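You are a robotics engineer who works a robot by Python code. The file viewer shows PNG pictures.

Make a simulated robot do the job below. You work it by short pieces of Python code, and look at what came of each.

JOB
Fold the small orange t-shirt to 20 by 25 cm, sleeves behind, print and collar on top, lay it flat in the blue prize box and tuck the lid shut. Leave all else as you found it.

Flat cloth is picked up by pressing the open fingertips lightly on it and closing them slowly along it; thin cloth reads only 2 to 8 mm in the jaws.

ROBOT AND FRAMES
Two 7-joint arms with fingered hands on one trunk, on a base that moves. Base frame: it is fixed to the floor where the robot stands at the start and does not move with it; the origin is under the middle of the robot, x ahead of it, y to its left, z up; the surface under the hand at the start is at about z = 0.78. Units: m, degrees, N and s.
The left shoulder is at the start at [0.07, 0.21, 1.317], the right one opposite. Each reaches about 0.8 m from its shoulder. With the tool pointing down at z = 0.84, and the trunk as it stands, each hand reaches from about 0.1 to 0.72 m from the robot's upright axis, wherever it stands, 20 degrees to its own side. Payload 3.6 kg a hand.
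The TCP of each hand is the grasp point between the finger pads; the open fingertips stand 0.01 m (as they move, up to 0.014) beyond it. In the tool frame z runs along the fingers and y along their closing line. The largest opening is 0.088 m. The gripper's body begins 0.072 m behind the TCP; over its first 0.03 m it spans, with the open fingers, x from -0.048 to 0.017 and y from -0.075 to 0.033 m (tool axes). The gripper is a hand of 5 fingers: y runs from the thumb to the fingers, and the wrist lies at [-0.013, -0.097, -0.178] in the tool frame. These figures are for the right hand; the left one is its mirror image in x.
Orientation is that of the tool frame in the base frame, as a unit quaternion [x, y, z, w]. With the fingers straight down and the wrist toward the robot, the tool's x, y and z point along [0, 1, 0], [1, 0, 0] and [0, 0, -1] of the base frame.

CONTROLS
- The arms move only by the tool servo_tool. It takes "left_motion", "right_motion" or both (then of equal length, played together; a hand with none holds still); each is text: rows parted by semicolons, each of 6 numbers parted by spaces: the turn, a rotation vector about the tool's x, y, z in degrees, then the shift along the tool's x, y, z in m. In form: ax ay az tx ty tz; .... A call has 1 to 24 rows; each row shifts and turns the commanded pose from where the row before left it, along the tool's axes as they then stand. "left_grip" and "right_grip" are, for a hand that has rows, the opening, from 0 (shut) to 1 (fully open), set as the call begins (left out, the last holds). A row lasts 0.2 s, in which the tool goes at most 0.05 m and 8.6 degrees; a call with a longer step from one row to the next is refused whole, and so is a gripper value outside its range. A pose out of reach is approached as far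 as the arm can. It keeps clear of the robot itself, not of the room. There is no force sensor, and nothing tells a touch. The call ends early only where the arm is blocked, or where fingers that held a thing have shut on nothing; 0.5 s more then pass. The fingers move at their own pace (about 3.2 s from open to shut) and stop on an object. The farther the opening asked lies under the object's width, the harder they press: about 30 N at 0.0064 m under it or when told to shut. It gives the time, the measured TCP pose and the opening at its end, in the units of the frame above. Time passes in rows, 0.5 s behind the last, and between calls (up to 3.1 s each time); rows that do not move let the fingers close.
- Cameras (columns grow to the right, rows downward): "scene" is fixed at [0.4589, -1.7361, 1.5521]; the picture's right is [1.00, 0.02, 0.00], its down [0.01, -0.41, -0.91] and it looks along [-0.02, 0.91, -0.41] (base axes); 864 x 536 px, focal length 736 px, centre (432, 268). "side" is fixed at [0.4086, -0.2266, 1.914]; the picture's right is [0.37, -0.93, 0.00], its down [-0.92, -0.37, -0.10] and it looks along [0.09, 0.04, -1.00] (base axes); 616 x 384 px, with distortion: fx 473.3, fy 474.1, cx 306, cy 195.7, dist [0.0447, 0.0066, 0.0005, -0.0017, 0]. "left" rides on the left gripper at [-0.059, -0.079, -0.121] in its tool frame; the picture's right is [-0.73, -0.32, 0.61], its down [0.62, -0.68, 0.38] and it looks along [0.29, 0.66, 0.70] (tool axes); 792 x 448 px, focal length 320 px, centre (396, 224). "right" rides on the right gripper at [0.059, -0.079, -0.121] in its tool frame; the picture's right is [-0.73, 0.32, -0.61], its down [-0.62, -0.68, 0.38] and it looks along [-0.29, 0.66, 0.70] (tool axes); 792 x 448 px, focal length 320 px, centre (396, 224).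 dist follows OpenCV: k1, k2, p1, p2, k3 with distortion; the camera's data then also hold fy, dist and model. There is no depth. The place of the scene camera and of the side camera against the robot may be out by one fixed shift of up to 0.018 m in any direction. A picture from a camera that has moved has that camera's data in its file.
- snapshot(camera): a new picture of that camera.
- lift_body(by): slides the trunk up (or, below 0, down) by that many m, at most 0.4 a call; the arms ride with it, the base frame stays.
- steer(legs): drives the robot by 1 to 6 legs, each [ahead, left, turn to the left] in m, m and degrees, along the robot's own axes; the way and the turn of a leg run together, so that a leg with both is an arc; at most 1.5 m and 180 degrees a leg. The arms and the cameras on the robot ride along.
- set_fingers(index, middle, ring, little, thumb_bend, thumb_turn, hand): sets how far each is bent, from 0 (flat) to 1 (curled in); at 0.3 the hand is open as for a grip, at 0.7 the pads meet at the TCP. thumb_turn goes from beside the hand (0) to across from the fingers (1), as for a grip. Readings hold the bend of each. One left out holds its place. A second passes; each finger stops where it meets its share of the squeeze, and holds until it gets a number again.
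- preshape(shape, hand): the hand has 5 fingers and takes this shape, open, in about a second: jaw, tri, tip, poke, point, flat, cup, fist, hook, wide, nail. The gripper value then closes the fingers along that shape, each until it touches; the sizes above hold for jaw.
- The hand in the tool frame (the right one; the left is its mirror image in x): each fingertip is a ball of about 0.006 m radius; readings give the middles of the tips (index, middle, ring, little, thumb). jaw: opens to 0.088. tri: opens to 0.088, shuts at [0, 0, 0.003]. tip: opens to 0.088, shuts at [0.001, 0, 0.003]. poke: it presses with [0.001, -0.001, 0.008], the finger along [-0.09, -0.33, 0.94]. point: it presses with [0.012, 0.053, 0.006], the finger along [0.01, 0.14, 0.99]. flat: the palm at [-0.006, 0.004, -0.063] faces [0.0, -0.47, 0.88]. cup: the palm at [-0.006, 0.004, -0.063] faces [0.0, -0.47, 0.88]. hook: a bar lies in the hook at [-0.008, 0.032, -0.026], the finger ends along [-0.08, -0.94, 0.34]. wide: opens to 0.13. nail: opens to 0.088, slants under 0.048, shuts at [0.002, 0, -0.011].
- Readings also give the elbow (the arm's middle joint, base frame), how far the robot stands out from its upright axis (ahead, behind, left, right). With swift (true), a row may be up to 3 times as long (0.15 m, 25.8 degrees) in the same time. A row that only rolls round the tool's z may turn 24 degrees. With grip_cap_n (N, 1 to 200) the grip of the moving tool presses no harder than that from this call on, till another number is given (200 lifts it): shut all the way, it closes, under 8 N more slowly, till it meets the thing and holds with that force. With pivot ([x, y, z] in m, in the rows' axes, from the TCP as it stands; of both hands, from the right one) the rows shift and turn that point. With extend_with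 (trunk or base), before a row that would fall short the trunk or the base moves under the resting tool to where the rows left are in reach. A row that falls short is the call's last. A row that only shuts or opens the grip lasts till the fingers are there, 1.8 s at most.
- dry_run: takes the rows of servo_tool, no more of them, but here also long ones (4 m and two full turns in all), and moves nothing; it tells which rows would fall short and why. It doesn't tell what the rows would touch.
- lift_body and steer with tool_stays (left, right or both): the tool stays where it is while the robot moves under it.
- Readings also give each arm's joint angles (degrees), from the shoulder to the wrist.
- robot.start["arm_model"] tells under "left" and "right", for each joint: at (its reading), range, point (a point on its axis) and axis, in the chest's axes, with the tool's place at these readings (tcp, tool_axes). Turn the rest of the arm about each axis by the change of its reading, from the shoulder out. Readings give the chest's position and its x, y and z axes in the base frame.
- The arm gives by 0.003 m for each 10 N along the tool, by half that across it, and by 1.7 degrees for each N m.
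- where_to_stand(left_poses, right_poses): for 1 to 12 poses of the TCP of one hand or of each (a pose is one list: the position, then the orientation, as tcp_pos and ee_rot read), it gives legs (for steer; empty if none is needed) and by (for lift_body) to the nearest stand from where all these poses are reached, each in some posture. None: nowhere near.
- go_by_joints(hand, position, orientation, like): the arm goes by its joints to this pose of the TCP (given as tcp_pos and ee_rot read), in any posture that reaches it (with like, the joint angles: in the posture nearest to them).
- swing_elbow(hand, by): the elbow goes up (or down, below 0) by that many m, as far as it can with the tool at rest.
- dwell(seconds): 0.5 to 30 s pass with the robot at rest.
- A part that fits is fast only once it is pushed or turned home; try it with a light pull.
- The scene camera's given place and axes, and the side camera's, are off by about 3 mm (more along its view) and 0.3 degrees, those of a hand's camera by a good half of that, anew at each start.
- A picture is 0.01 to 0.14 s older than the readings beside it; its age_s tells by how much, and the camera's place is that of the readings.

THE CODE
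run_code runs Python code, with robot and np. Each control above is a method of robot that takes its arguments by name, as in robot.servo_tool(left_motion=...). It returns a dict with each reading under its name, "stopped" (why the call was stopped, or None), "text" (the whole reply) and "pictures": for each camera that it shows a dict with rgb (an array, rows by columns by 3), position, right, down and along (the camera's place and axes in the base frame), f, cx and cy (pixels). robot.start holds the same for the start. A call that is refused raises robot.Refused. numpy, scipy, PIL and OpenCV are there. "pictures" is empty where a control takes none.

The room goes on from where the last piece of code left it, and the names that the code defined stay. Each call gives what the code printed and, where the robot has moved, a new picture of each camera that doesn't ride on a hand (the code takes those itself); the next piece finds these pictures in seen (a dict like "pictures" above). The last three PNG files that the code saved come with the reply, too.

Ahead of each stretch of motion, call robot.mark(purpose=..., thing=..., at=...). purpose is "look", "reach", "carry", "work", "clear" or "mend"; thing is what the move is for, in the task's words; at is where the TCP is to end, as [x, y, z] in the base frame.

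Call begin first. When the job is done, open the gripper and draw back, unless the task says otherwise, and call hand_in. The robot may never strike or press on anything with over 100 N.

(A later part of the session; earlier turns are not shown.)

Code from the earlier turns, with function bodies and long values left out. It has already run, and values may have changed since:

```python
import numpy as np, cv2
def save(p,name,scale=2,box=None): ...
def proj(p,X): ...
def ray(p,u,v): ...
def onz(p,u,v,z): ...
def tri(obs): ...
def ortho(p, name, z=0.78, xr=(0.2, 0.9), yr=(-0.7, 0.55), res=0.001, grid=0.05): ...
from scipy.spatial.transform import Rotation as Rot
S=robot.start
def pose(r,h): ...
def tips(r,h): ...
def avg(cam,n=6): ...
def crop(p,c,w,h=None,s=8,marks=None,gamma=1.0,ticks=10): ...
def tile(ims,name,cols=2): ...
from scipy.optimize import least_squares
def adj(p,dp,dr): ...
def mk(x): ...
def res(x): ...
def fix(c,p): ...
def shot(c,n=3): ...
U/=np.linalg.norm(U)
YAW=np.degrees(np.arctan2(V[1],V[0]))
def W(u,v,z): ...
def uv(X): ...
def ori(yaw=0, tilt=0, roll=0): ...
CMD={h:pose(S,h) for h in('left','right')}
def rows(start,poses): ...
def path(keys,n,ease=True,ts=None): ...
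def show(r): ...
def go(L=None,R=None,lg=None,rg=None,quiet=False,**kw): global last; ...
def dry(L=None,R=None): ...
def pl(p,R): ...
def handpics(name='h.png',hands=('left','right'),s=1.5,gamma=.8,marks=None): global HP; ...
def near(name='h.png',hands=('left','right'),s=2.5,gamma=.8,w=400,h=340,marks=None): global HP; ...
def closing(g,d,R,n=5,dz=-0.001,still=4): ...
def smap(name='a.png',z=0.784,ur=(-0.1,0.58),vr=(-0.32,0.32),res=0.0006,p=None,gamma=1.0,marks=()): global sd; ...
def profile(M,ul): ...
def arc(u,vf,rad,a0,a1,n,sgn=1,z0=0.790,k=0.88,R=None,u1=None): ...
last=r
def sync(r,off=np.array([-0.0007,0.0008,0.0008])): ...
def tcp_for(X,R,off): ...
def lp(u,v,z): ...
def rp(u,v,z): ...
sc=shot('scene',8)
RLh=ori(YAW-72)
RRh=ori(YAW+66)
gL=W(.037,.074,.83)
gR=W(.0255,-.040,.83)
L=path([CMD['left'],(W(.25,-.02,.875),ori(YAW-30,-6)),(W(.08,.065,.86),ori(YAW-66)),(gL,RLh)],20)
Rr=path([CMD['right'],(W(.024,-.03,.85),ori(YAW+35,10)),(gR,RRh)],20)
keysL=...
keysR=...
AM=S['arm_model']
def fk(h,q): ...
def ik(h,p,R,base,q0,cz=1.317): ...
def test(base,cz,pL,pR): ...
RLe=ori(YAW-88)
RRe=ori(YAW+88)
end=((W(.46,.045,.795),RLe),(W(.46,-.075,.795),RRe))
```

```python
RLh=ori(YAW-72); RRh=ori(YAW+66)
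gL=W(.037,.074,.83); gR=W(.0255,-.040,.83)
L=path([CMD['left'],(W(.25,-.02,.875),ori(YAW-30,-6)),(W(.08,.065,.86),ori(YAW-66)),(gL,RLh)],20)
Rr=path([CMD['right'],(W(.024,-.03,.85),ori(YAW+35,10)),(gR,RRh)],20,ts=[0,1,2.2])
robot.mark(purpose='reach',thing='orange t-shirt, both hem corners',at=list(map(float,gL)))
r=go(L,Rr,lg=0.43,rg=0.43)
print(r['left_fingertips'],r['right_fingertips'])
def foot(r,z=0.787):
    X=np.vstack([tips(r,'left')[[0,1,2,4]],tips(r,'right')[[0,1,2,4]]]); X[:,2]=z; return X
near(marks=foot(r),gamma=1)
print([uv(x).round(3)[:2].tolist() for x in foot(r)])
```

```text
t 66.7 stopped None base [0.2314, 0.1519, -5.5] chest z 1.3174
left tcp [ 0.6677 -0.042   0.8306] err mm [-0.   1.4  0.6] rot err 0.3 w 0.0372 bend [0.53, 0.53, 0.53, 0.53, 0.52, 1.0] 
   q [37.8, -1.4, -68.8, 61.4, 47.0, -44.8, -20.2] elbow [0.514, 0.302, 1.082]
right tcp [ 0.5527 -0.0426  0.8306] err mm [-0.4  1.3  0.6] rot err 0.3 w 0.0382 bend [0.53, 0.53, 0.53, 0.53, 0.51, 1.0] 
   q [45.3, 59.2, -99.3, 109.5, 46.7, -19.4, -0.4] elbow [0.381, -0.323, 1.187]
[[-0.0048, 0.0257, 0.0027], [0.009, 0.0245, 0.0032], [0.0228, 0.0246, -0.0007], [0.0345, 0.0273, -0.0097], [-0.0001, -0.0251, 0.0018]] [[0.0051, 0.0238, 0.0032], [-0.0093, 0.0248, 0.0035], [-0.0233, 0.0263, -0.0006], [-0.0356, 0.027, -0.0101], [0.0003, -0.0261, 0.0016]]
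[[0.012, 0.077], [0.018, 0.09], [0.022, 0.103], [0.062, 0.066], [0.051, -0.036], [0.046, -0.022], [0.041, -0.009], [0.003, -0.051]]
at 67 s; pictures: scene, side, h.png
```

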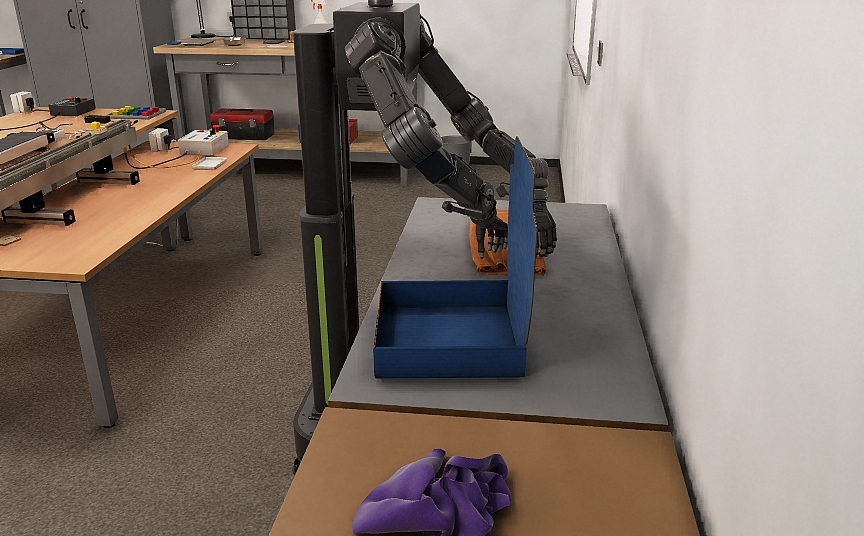

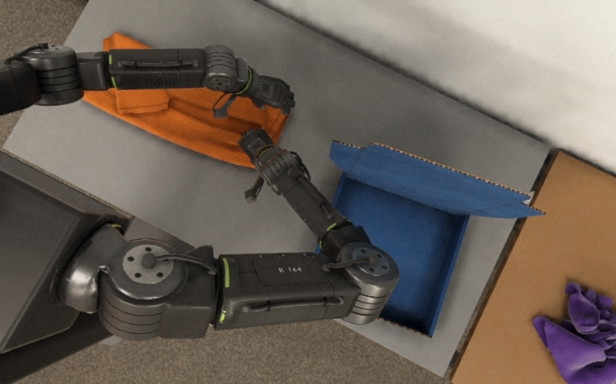

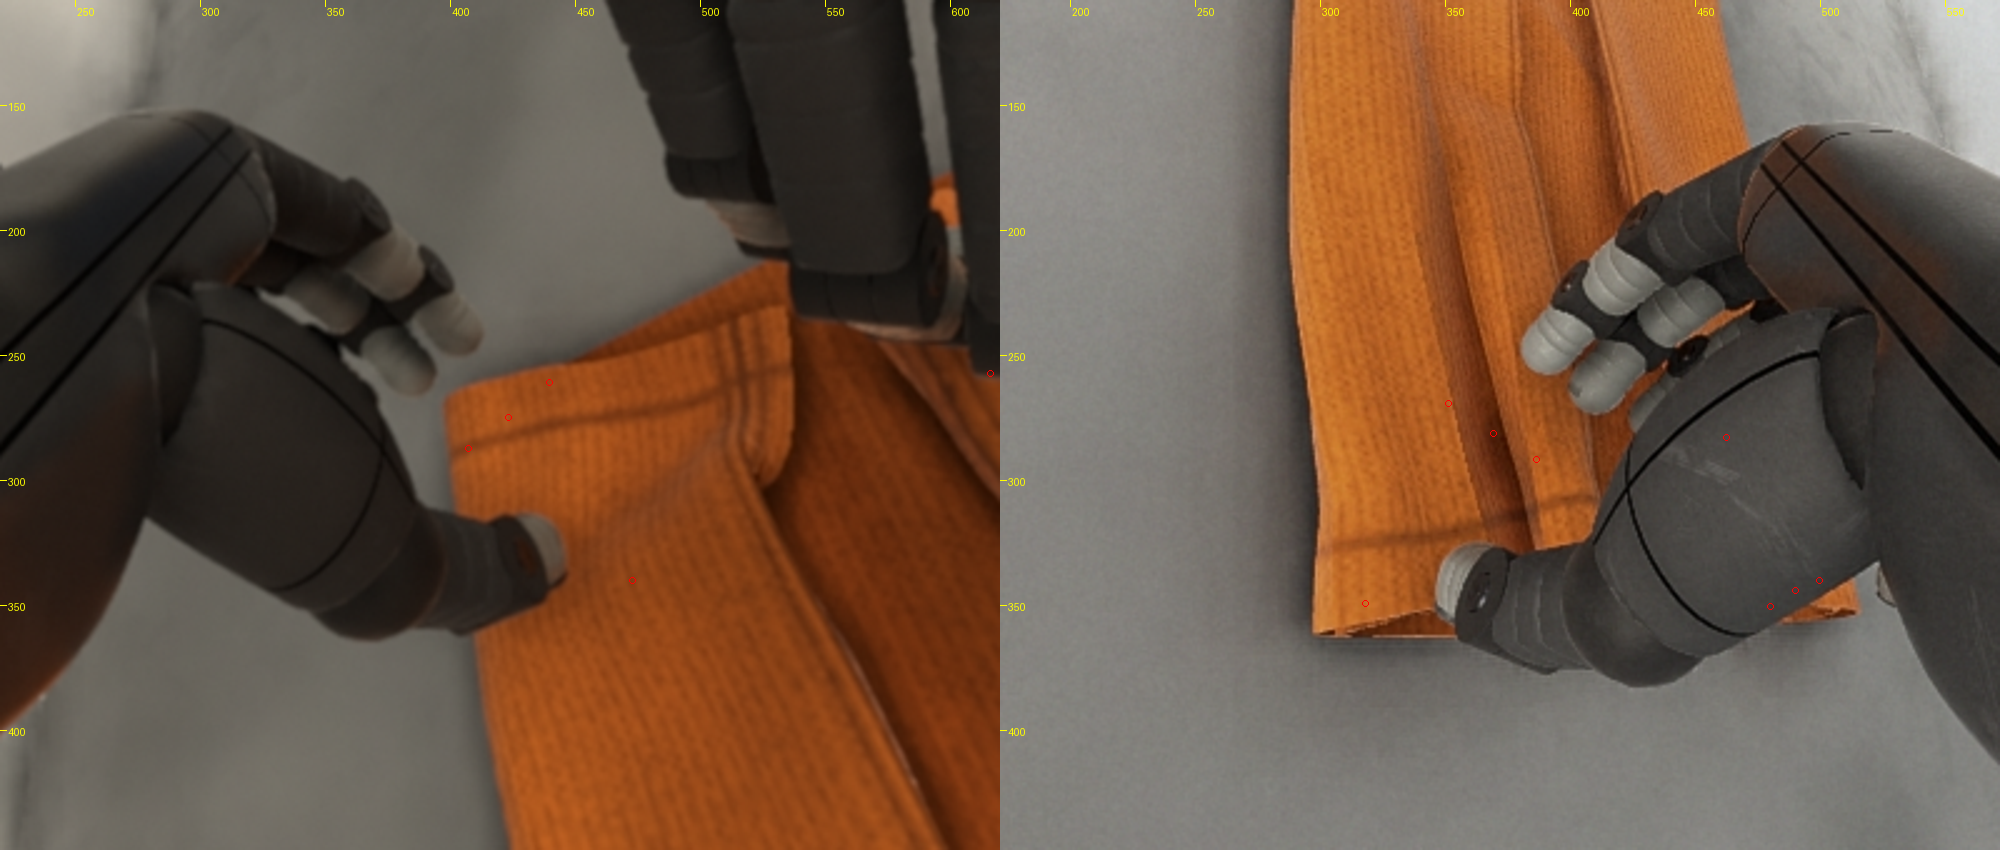

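```python
gL=W(.037,.074,.791); gR=W(.024,-.040,.791)
robot.mark(purpose='reach',thing='orange t-shirt, both hem corners',at=list(map(float,gL)))
r=go(path([CMD['left'],(gL,RLh)],6),path([CMD['right'],(gR,RRh)],6))
near('h0.png',gamma=1)
eL=r['left_tcp_pos'][2]-gL[2]; eR=r['right_tcp_pos'][2]-gR[2]
print(eL,eR)
hL=RLh.apply([0,1,0]); hR=RRh.apply([0,1,0])
if eL>0.0012 and eR>0.0012:
    robot.mark(purpose='work',thing='orange t-shirt, pinch the hem',at=list(map(float,gL-hL*0.015)))
    r=go(closing(gL,-hL*0.015,RLh,n=5,still=5),closing(gR,hR*0.015,RRh,n=5,still=5),lg=0,rg=0)
    near(gamma=1)
    sc=shot('scene',4); crop(sc,(510,245),110,80,s=10,gamma=0.9).save('s.png')
```

```text
t 68.4 stopped None base [0.2314, 0.1519, -5.5] chest z 1.3171
left tcp [ 0.668  -0.0428  0.7935] err mm [0.3 0.6 2.5] rot err 0.3 w 0.0382 bend [0.53, 0.54, 0.53, 0.53, 0.52, 1.0] 
   q [42.2, -3.9, -80.8, 49.8, 58.9, -33.4, -22.6] elbow [0.524, 0.285, 1.095]
right tcp [ 0.5523 -0.043   0.7941] err mm [-0.7  2.3  3.1] rot err 0.2 w 0.0377 bend [0.54, 0.54, 0.53, 0.53, 0.53, 1.0] 
   q [42.6, 55.1, -100.3, 101.8, 46.2, -15.0, -1.7] elbow [0.387, -0.31, 1.167]
0.0024999999999999467 0.0030999999999999917
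t 71.1 stopped None base [0.2314, 0.1519, -5.5] chest z 1.3174
left tcp [ 0.6648 -0.028   0.7941] err mm [0.3 0.7 4.1] rot err 0.3 w 0.0 bend [0.67, 0.71, 0.71, 0.72, 0.7, 1.0] 
   q [43.7, -0.3, -85.1, 54.6, 59.4, -32.4, -18.2] elbow [0.532, 0.304, 1.098]
right tcp [ 0.5596 -0.0296  0.7934] err mm [-0.8  2.7  3.4] rot err 0.1 w 0.0 bend [0.71, 0.72, 0.72, 0.72, 0.66, 1.0] 
   q [42.1, 52.9, -98.8, 101.0, 45.2, -16.9, -0.5] elbow [0.393, -0.303, 1.16]
at 73 s; pictures: scene, side, h0.png, h.png, s.png
```

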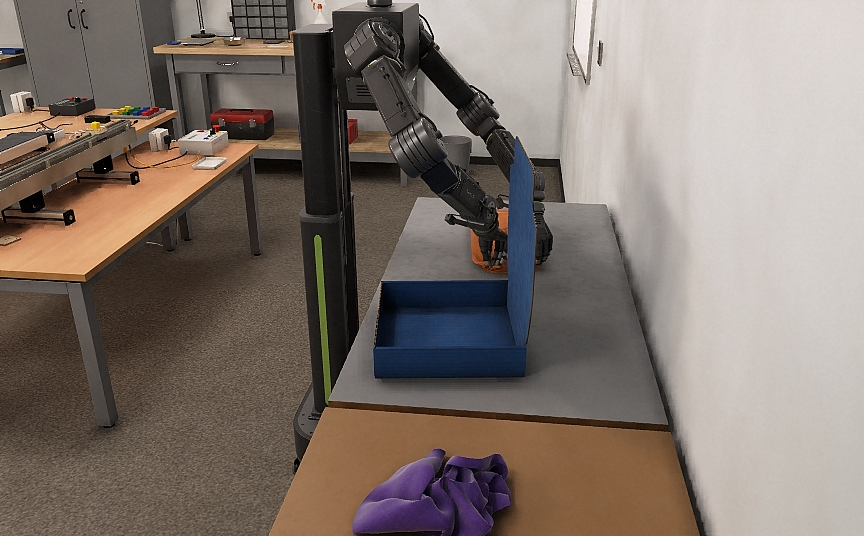

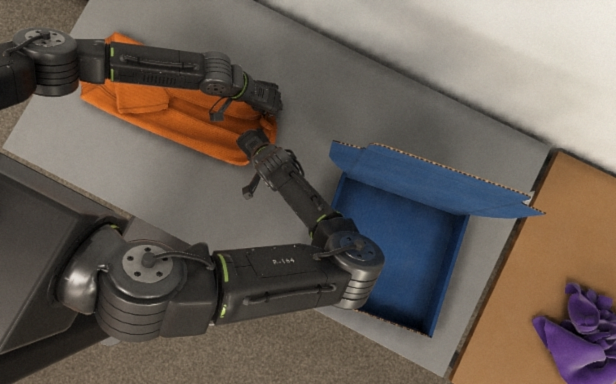

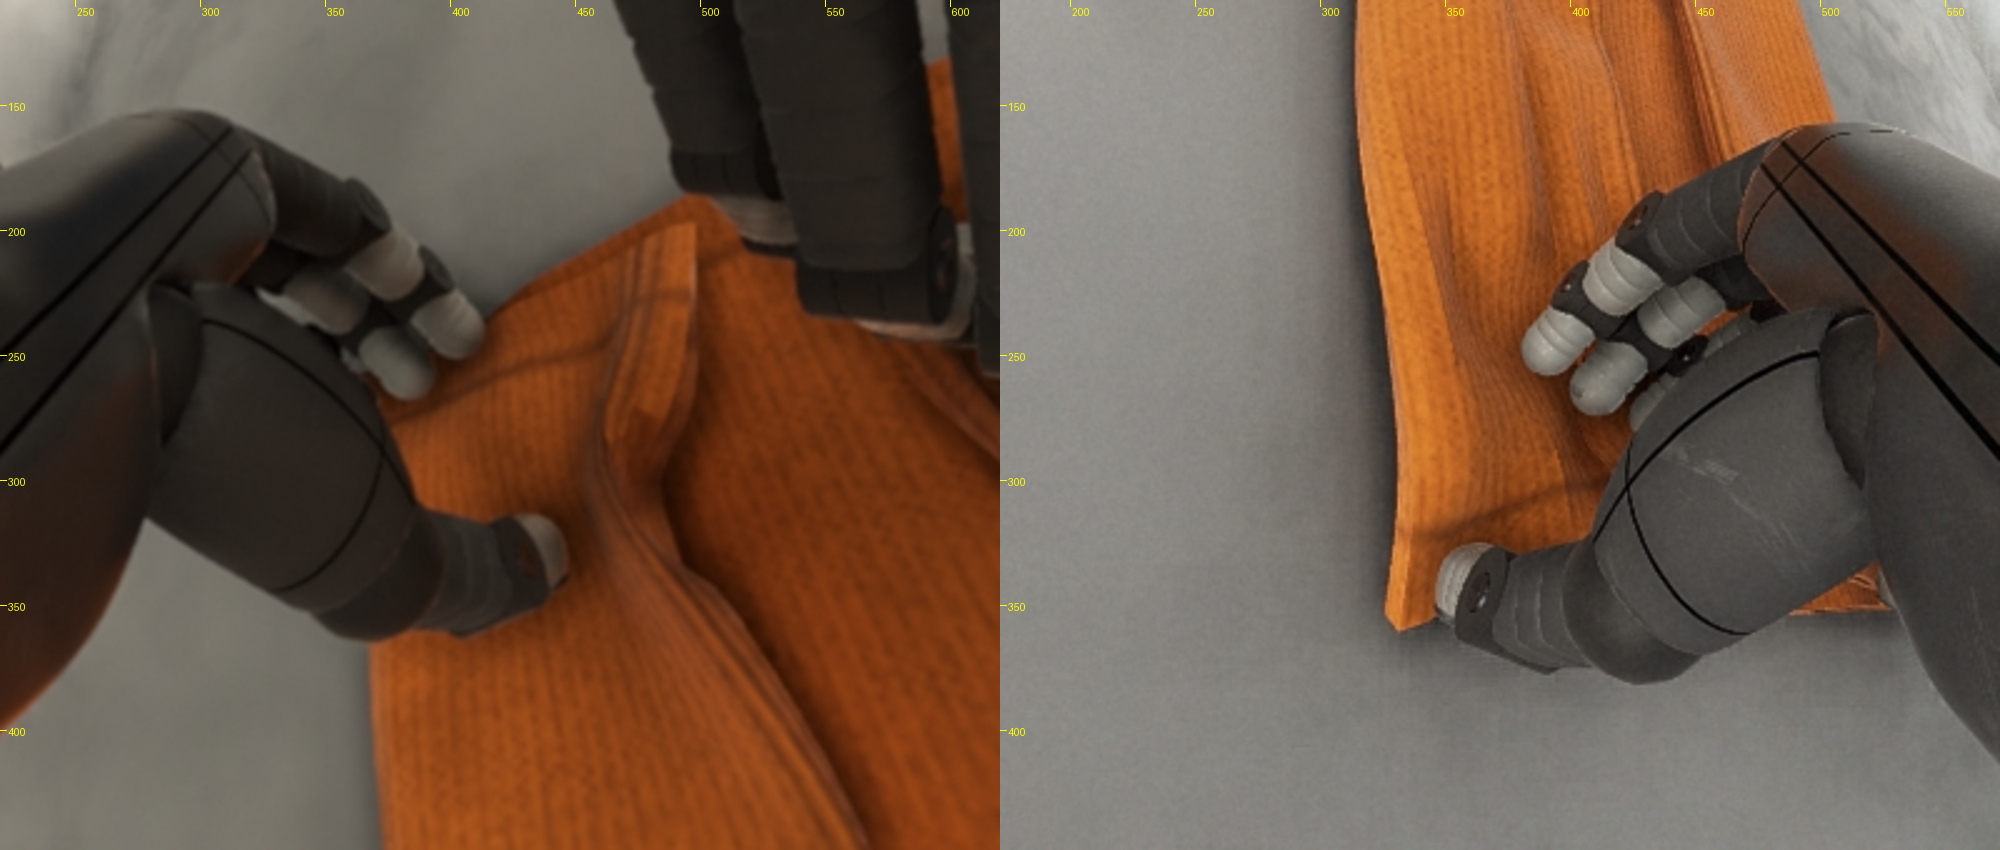

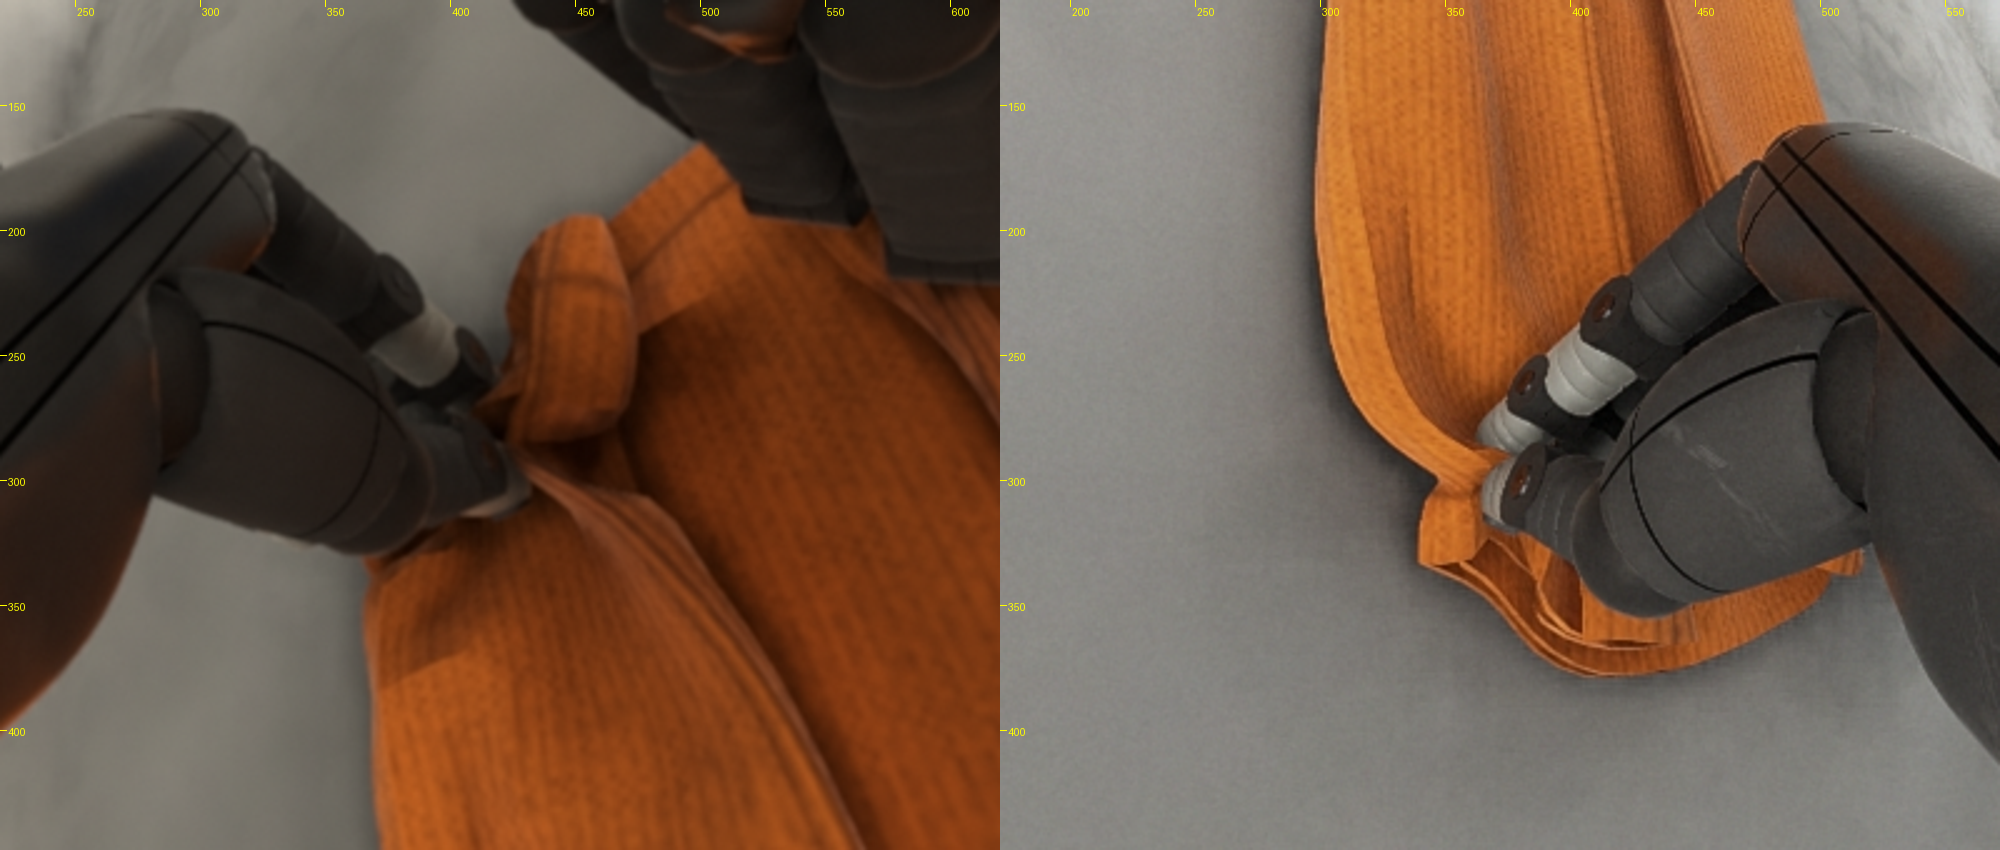

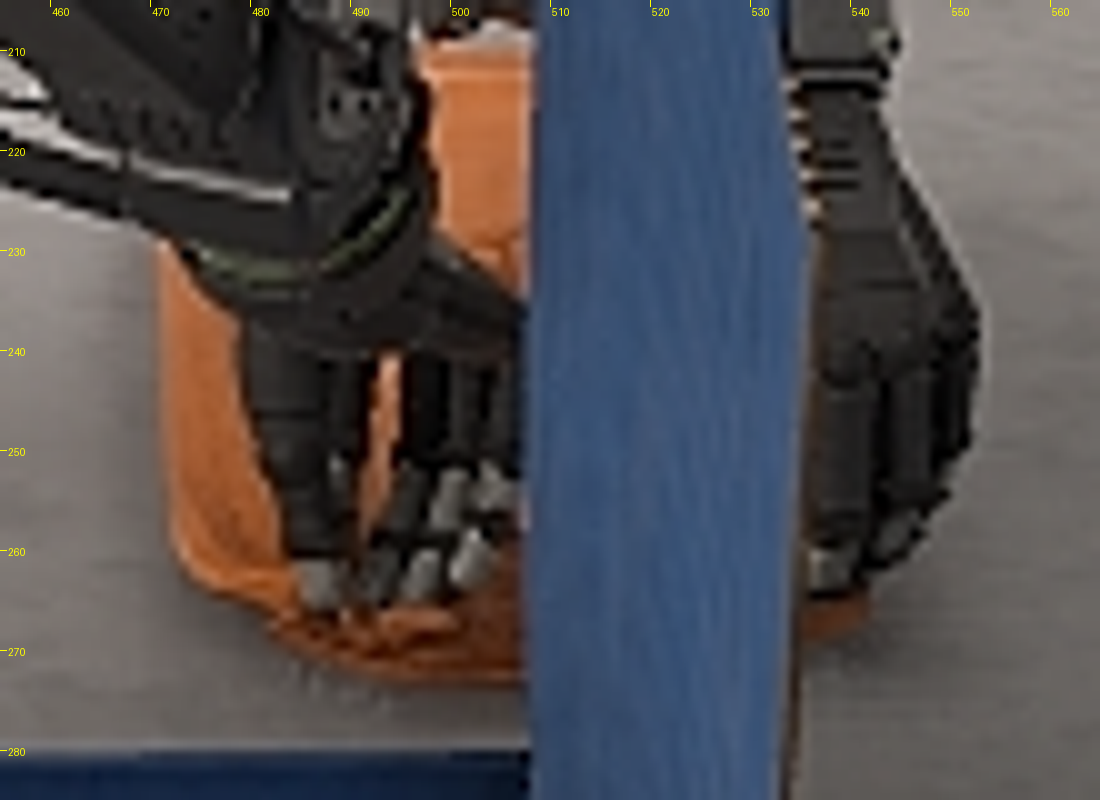

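```python
print(uv(CMD['left'][0]),uv(CMD['right'][0]))
def harc(a,u0,v0,u1,v1,z0=0.792,z1=0.812,H=0.165):
    s=(1-np.cos(np.radians(a)))/2
    return W(u0+(u1-u0)*s,v0+(v1-v0)*a/180,z0+(z1-z0)*a/180+H*np.sin(np.radians(a)))
def hl(a): return (harc(a,.051,.0695,.42,.034),ori(YAW-72-10*a/180))
def hr(a): return (harc(a,.038,-.034,.42,-.072),ori(YAW+66+12*a/180))
As=[3,8,15,23,31,39,47,55,63,71,78,84,88,90]
L=[hl(a) for a in As]; Rr=[hr(a) for a in As]
dry(L,Rr)
robot.mark(purpose='work',thing='orange t-shirt, fold the hem up to the shoulders',at=list(map(float,L[-1][0])))
r=go(L,Rr)
handpics(s=1.5,gamma=1)
sc=shot('scene',4); crop(sc,(500,205),130,130,s=8,gamma=0.9).save('s.png')
```

```text
[0.05126585 0.06936475 0.79      ] [ 0.03770318 -0.03389895  0.79      ]
every row is in reach
left fingertips at the last pose, as now bent (base frame): [[0.66, 0.153, 0.964], [0.674, 0.155, 0.964], [0.688, 0.161, 0.967], [0.7, 0.162, 0.978], [0.663, 0.167, 0.965]]
right fingertips at the last pose, as now bent (base frame): [[0.554, 0.164, 0.965], [0.567, 0.158, 0.965], [0.58, 0.151, 0.968], [0.592, 0.147, 0.978], [0.556, 0.155, 0.966]]
t 78.6 stopped None base [0.2314, 0.1519, -5.5] chest z 1.3169
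left tcp [0.6647 0.1586 0.9682] err mm [0.  2.3 1.2] rot err 0.3 w 0.0 bend [0.67, 0.7, 0.71, 0.72, 0.7, 1.0] 
   q [53.7, 42.6, -77.2, 109.5, 70.7, -50.9, -15.9] elbow [0.541, 0.521, 1.177]
right tcp [0.5587 0.1616 0.9673] err mm [-1.1  1.6  0.3] rot err 0.4 w 0.0 bend [0.71, 0.71, 0.72, 0.72, 0.69, 1.0] 
   q [52.4, 31.7, -88.5, 124.8, 39.5, -58.5, 23.3] elbow [0.485, -0.221, 1.149]
at 79 s; pictures: scene, side, h.png, s.png
```

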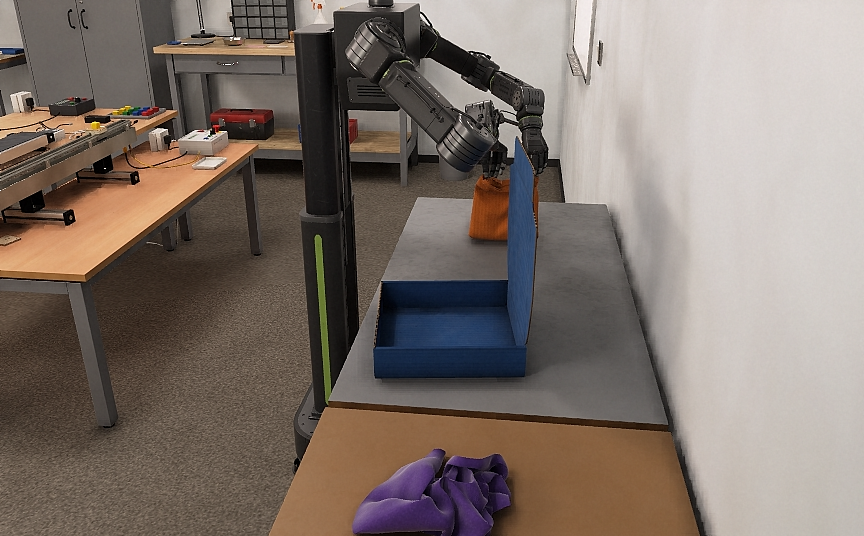

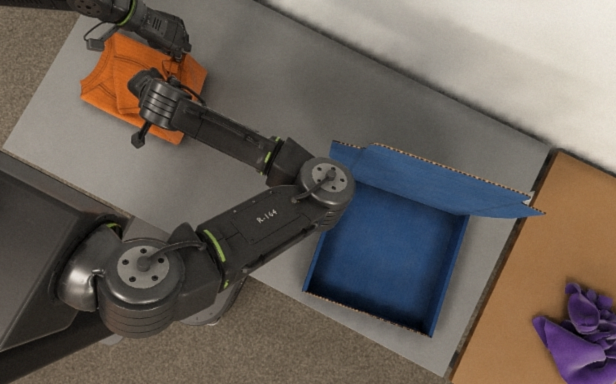

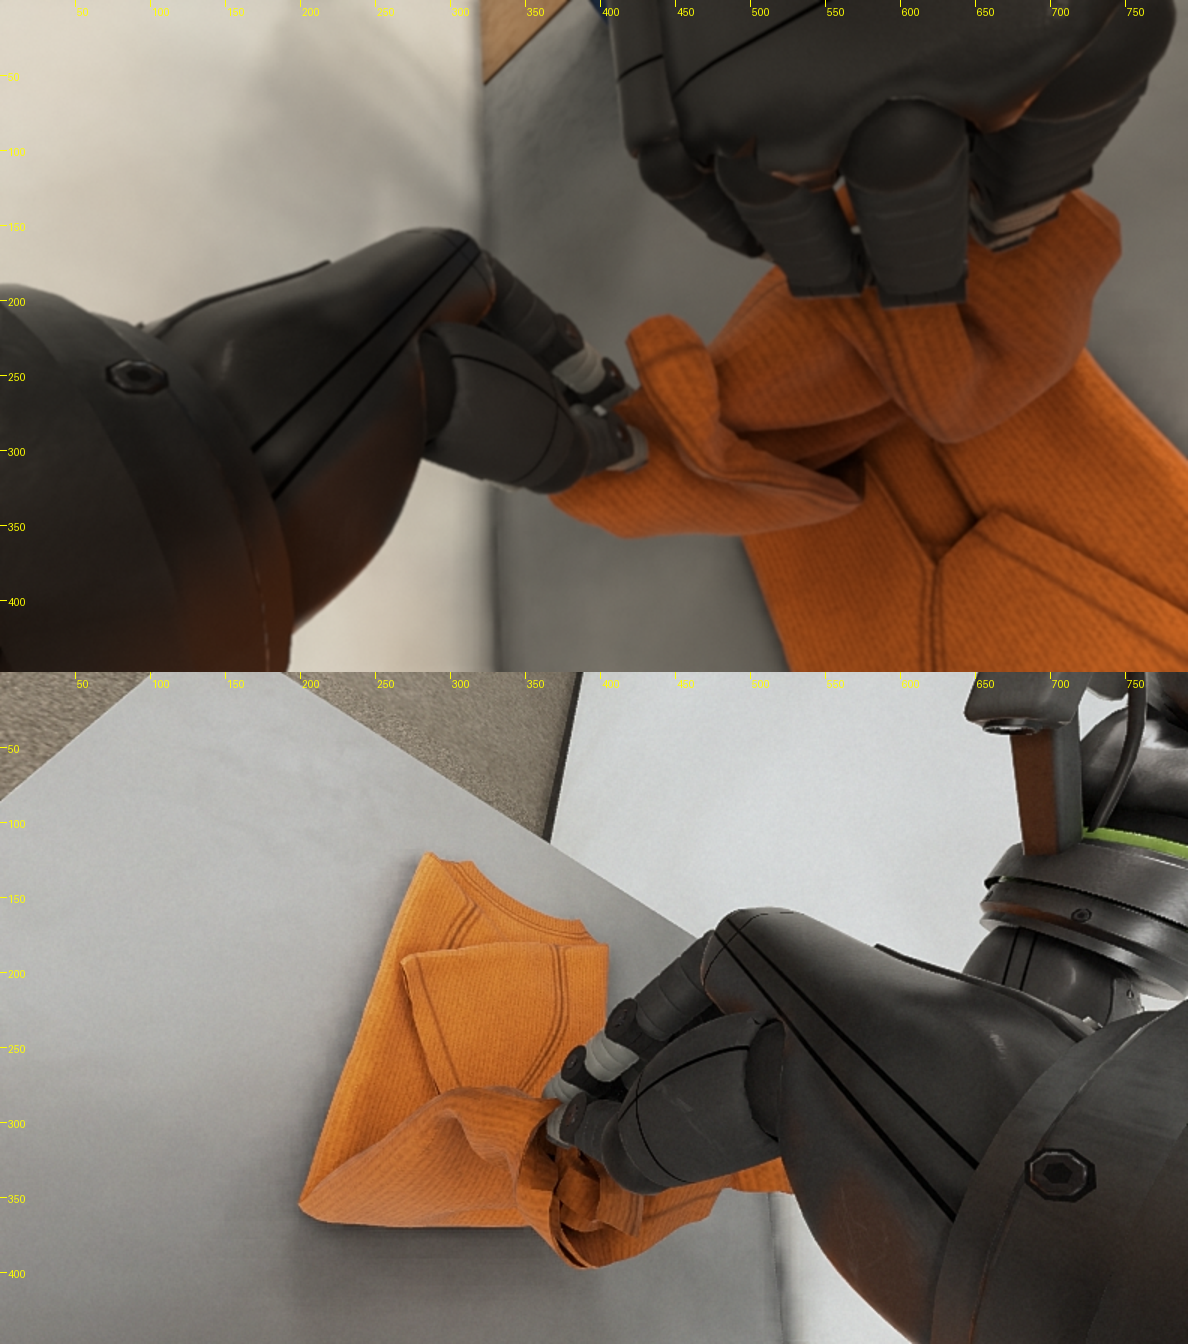

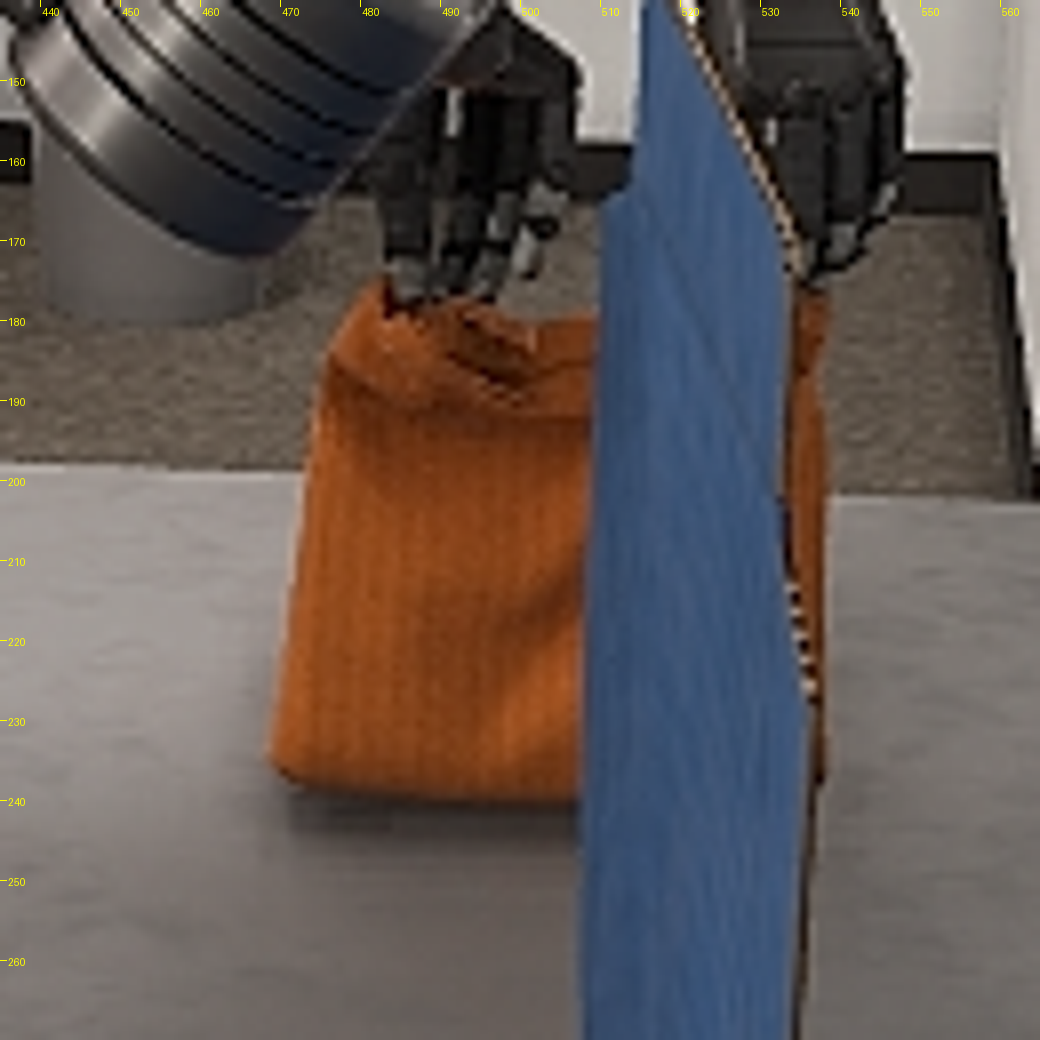

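```python
As=[94,100,108,116,124,132,140,148,156,163,170,175,180]
L=[hl(a) for a in As]; Rr=[hr(a) for a in As]
r=dry(L,Rr)
RLe=ori(YAW-88); RRe=ori(YAW+88)
r=dry(L+[(W(.455,.04,.80),RLe),(W(.50,.04,.81),ori(YAW-88,-15)),(W(.455,.045,.795),RLe)],Rr+[(W(.455,-.075,.80),RRe),(W(.50,-.075,.81),ori(YAW+88,20)),(W(.455,-.075,.795),RRe)])
M=smap(ur=(-0.08,0.55),vr=(-0.2,0.2),res=0.0005)
```

```text
every row is in reach
left fingertips at the last pose, as now bent (base frame): [[0.659, 0.338, 0.809], [0.674, 0.341, 0.809], [0.688, 0.345, 0.812], [0.7, 0.344, 0.823], [0.664, 0.352, 0.81]]
right fingertips at the last pose, as now bent (base frame): [[0.553, 0.355, 0.81], [0.567, 0.351, 0.809], [0.58, 0.346, 0.813], [0.593, 0.343, 0.823], [0.557, 0.348, 0.811]]
right hand would fall short: row 14, 15, 16 (row 14: the arm would meet the robot's body; short by 0.015 m and 4.0 degrees; the last pose is in reach with the trunk moved by -0.05 m; with extend_with the robot looks for a place from which the rows are in reach)
left fingertips at the last pose, as now bent (base frame): [[0.673, 0.373, 0.792], [0.688, 0.374, 0.792], [0.702, 0.376, 0.795], [0.714, 0.374, 0.806], [0.679, 0.386, 0.793]]
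right fingertips at the last pose, as now bent (base frame): [[0.553, 0.389, 0.793], [0.568, 0.387, 0.792], [0.581, 0.385, 0.796], [0.594, 0.384, 0.806], [0.558, 0.383, 0.794]]
at 79 s; pictures: scene, side, a.png
```

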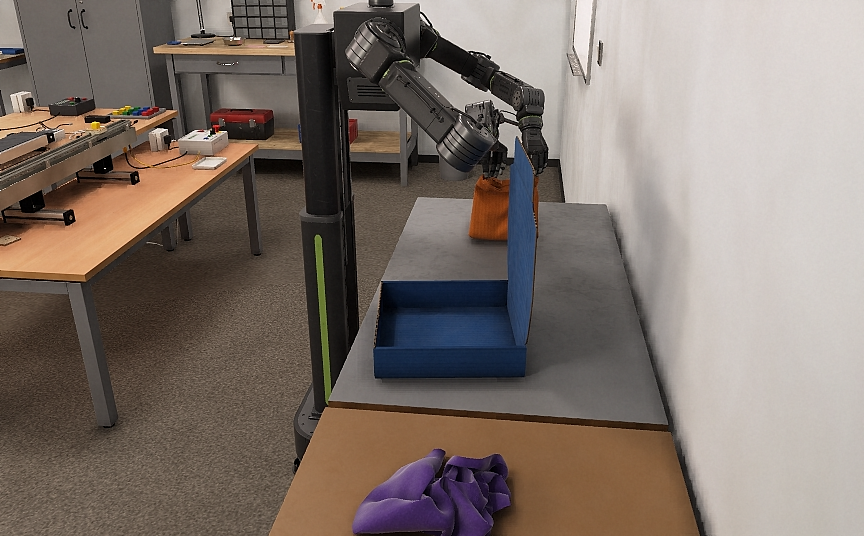

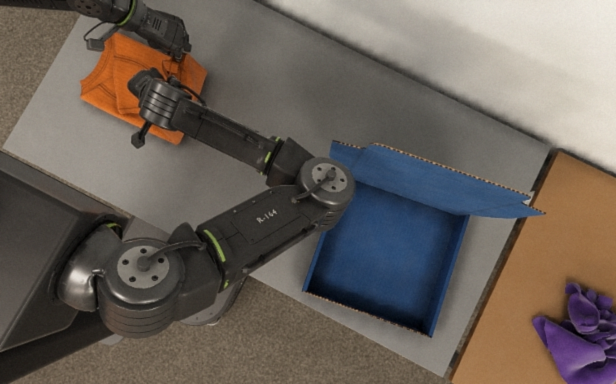

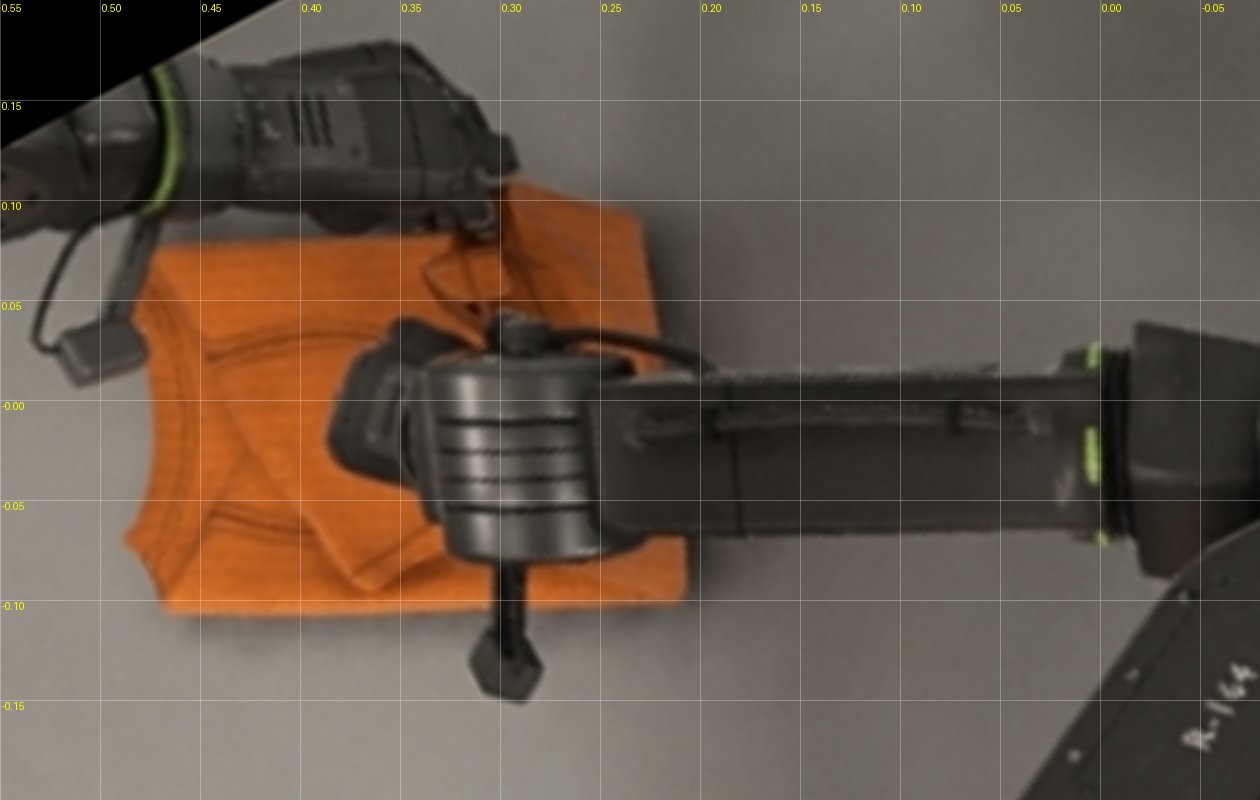

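```python
As=[94,100,108,116,124,132,140,146,150]
L=[hl(a) for a in As]; Rr=[(hr(a)[0]+U*0.008*(a-90)/60,hr(a)[1]) for a in As]
robot.mark(purpose='work',thing='orange t-shirt, fold the hem up to the shoulders',at=list(map(float,W(.41,.036,.82))))
r=go(L,Rr)
z0=r['chest position'][2]
r=robot.lift_body(by=-0.07); last=r
dz=r['chest position'][2]-z0
for h in CMD: CMD[h]=(CMD[h][0]+np.array([0,0,dz]),CMD[h][1])
show(r)
handpics(s=1.5,gamma=1)
M=smap(ur=(0.1,0.56),vr=(-0.2,0.2),res=0.0005,z=0.79)
sc=shot('scene',4); crop(sc,(500,215),130,100,s=8,gamma=0.9).save('s.png')
print(uv(CMD['left'][0]),uv(CMD['right'][0]))
```

```text
t 82.5 stopped None base [0.2314, 0.1519, -5.5] chest z 1.3175
left tcp [0.6678 0.3181 0.8925] err mm [-0.4  1.6  1.3] rot err 0.4 w 0.0 bend [0.67, 0.7, 0.71, 0.72, 0.7, 1.0] 
   q [43.5, 60.2, -76.1, 99.9, 95.0, -41.9, -57.5] elbow [0.474, 0.594, 1.194]
right tcp [0.563  0.336  0.8918] err mm [-0.8  2.2  0.6] rot err 0.1 w 0.0 bend [0.71, 0.71, 0.72, 0.72, 0.69, 1.0] 
   q [46.4, -1.3, -93.8, 88.6, 33.8, -51.8, 21.0] elbow [0.503, -0.049, 1.105]
t 83.8 stopped None base [0.2314, 0.1519, -5.5] chest z 1.2469
left tcp [0.6684 0.3183 0.8232] err mm [0.2 1.8 2.6] rot err 0.3 w 0.0 bend [0.67, 0.7, 0.71, 0.72, 0.7, 1.0] 
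   q [44.1, 60.3, -76.5, 100.0, 95.4, -42.0, -57.5] elbow [0.474, 0.594, 1.125]
right tcp [0.5634 0.3356 0.8228] err mm [-0.4  1.8  2.2] rot err 0.1 w 0.0 bend [0.71, 0.71, 0.72, 0.72, 0.69, 1.0] 
   q [47.3, -1.2, -94.5, 89.0, 34.1, -51.6, 21.9] elbow [0.506, -0.05, 1.038]
[0.39528169 0.03991667 0.82056667] [ 0.40241085 -0.06566667  0.82056667]
at 84 s; pictures: scene, side, h.png, a.png, s.png
```

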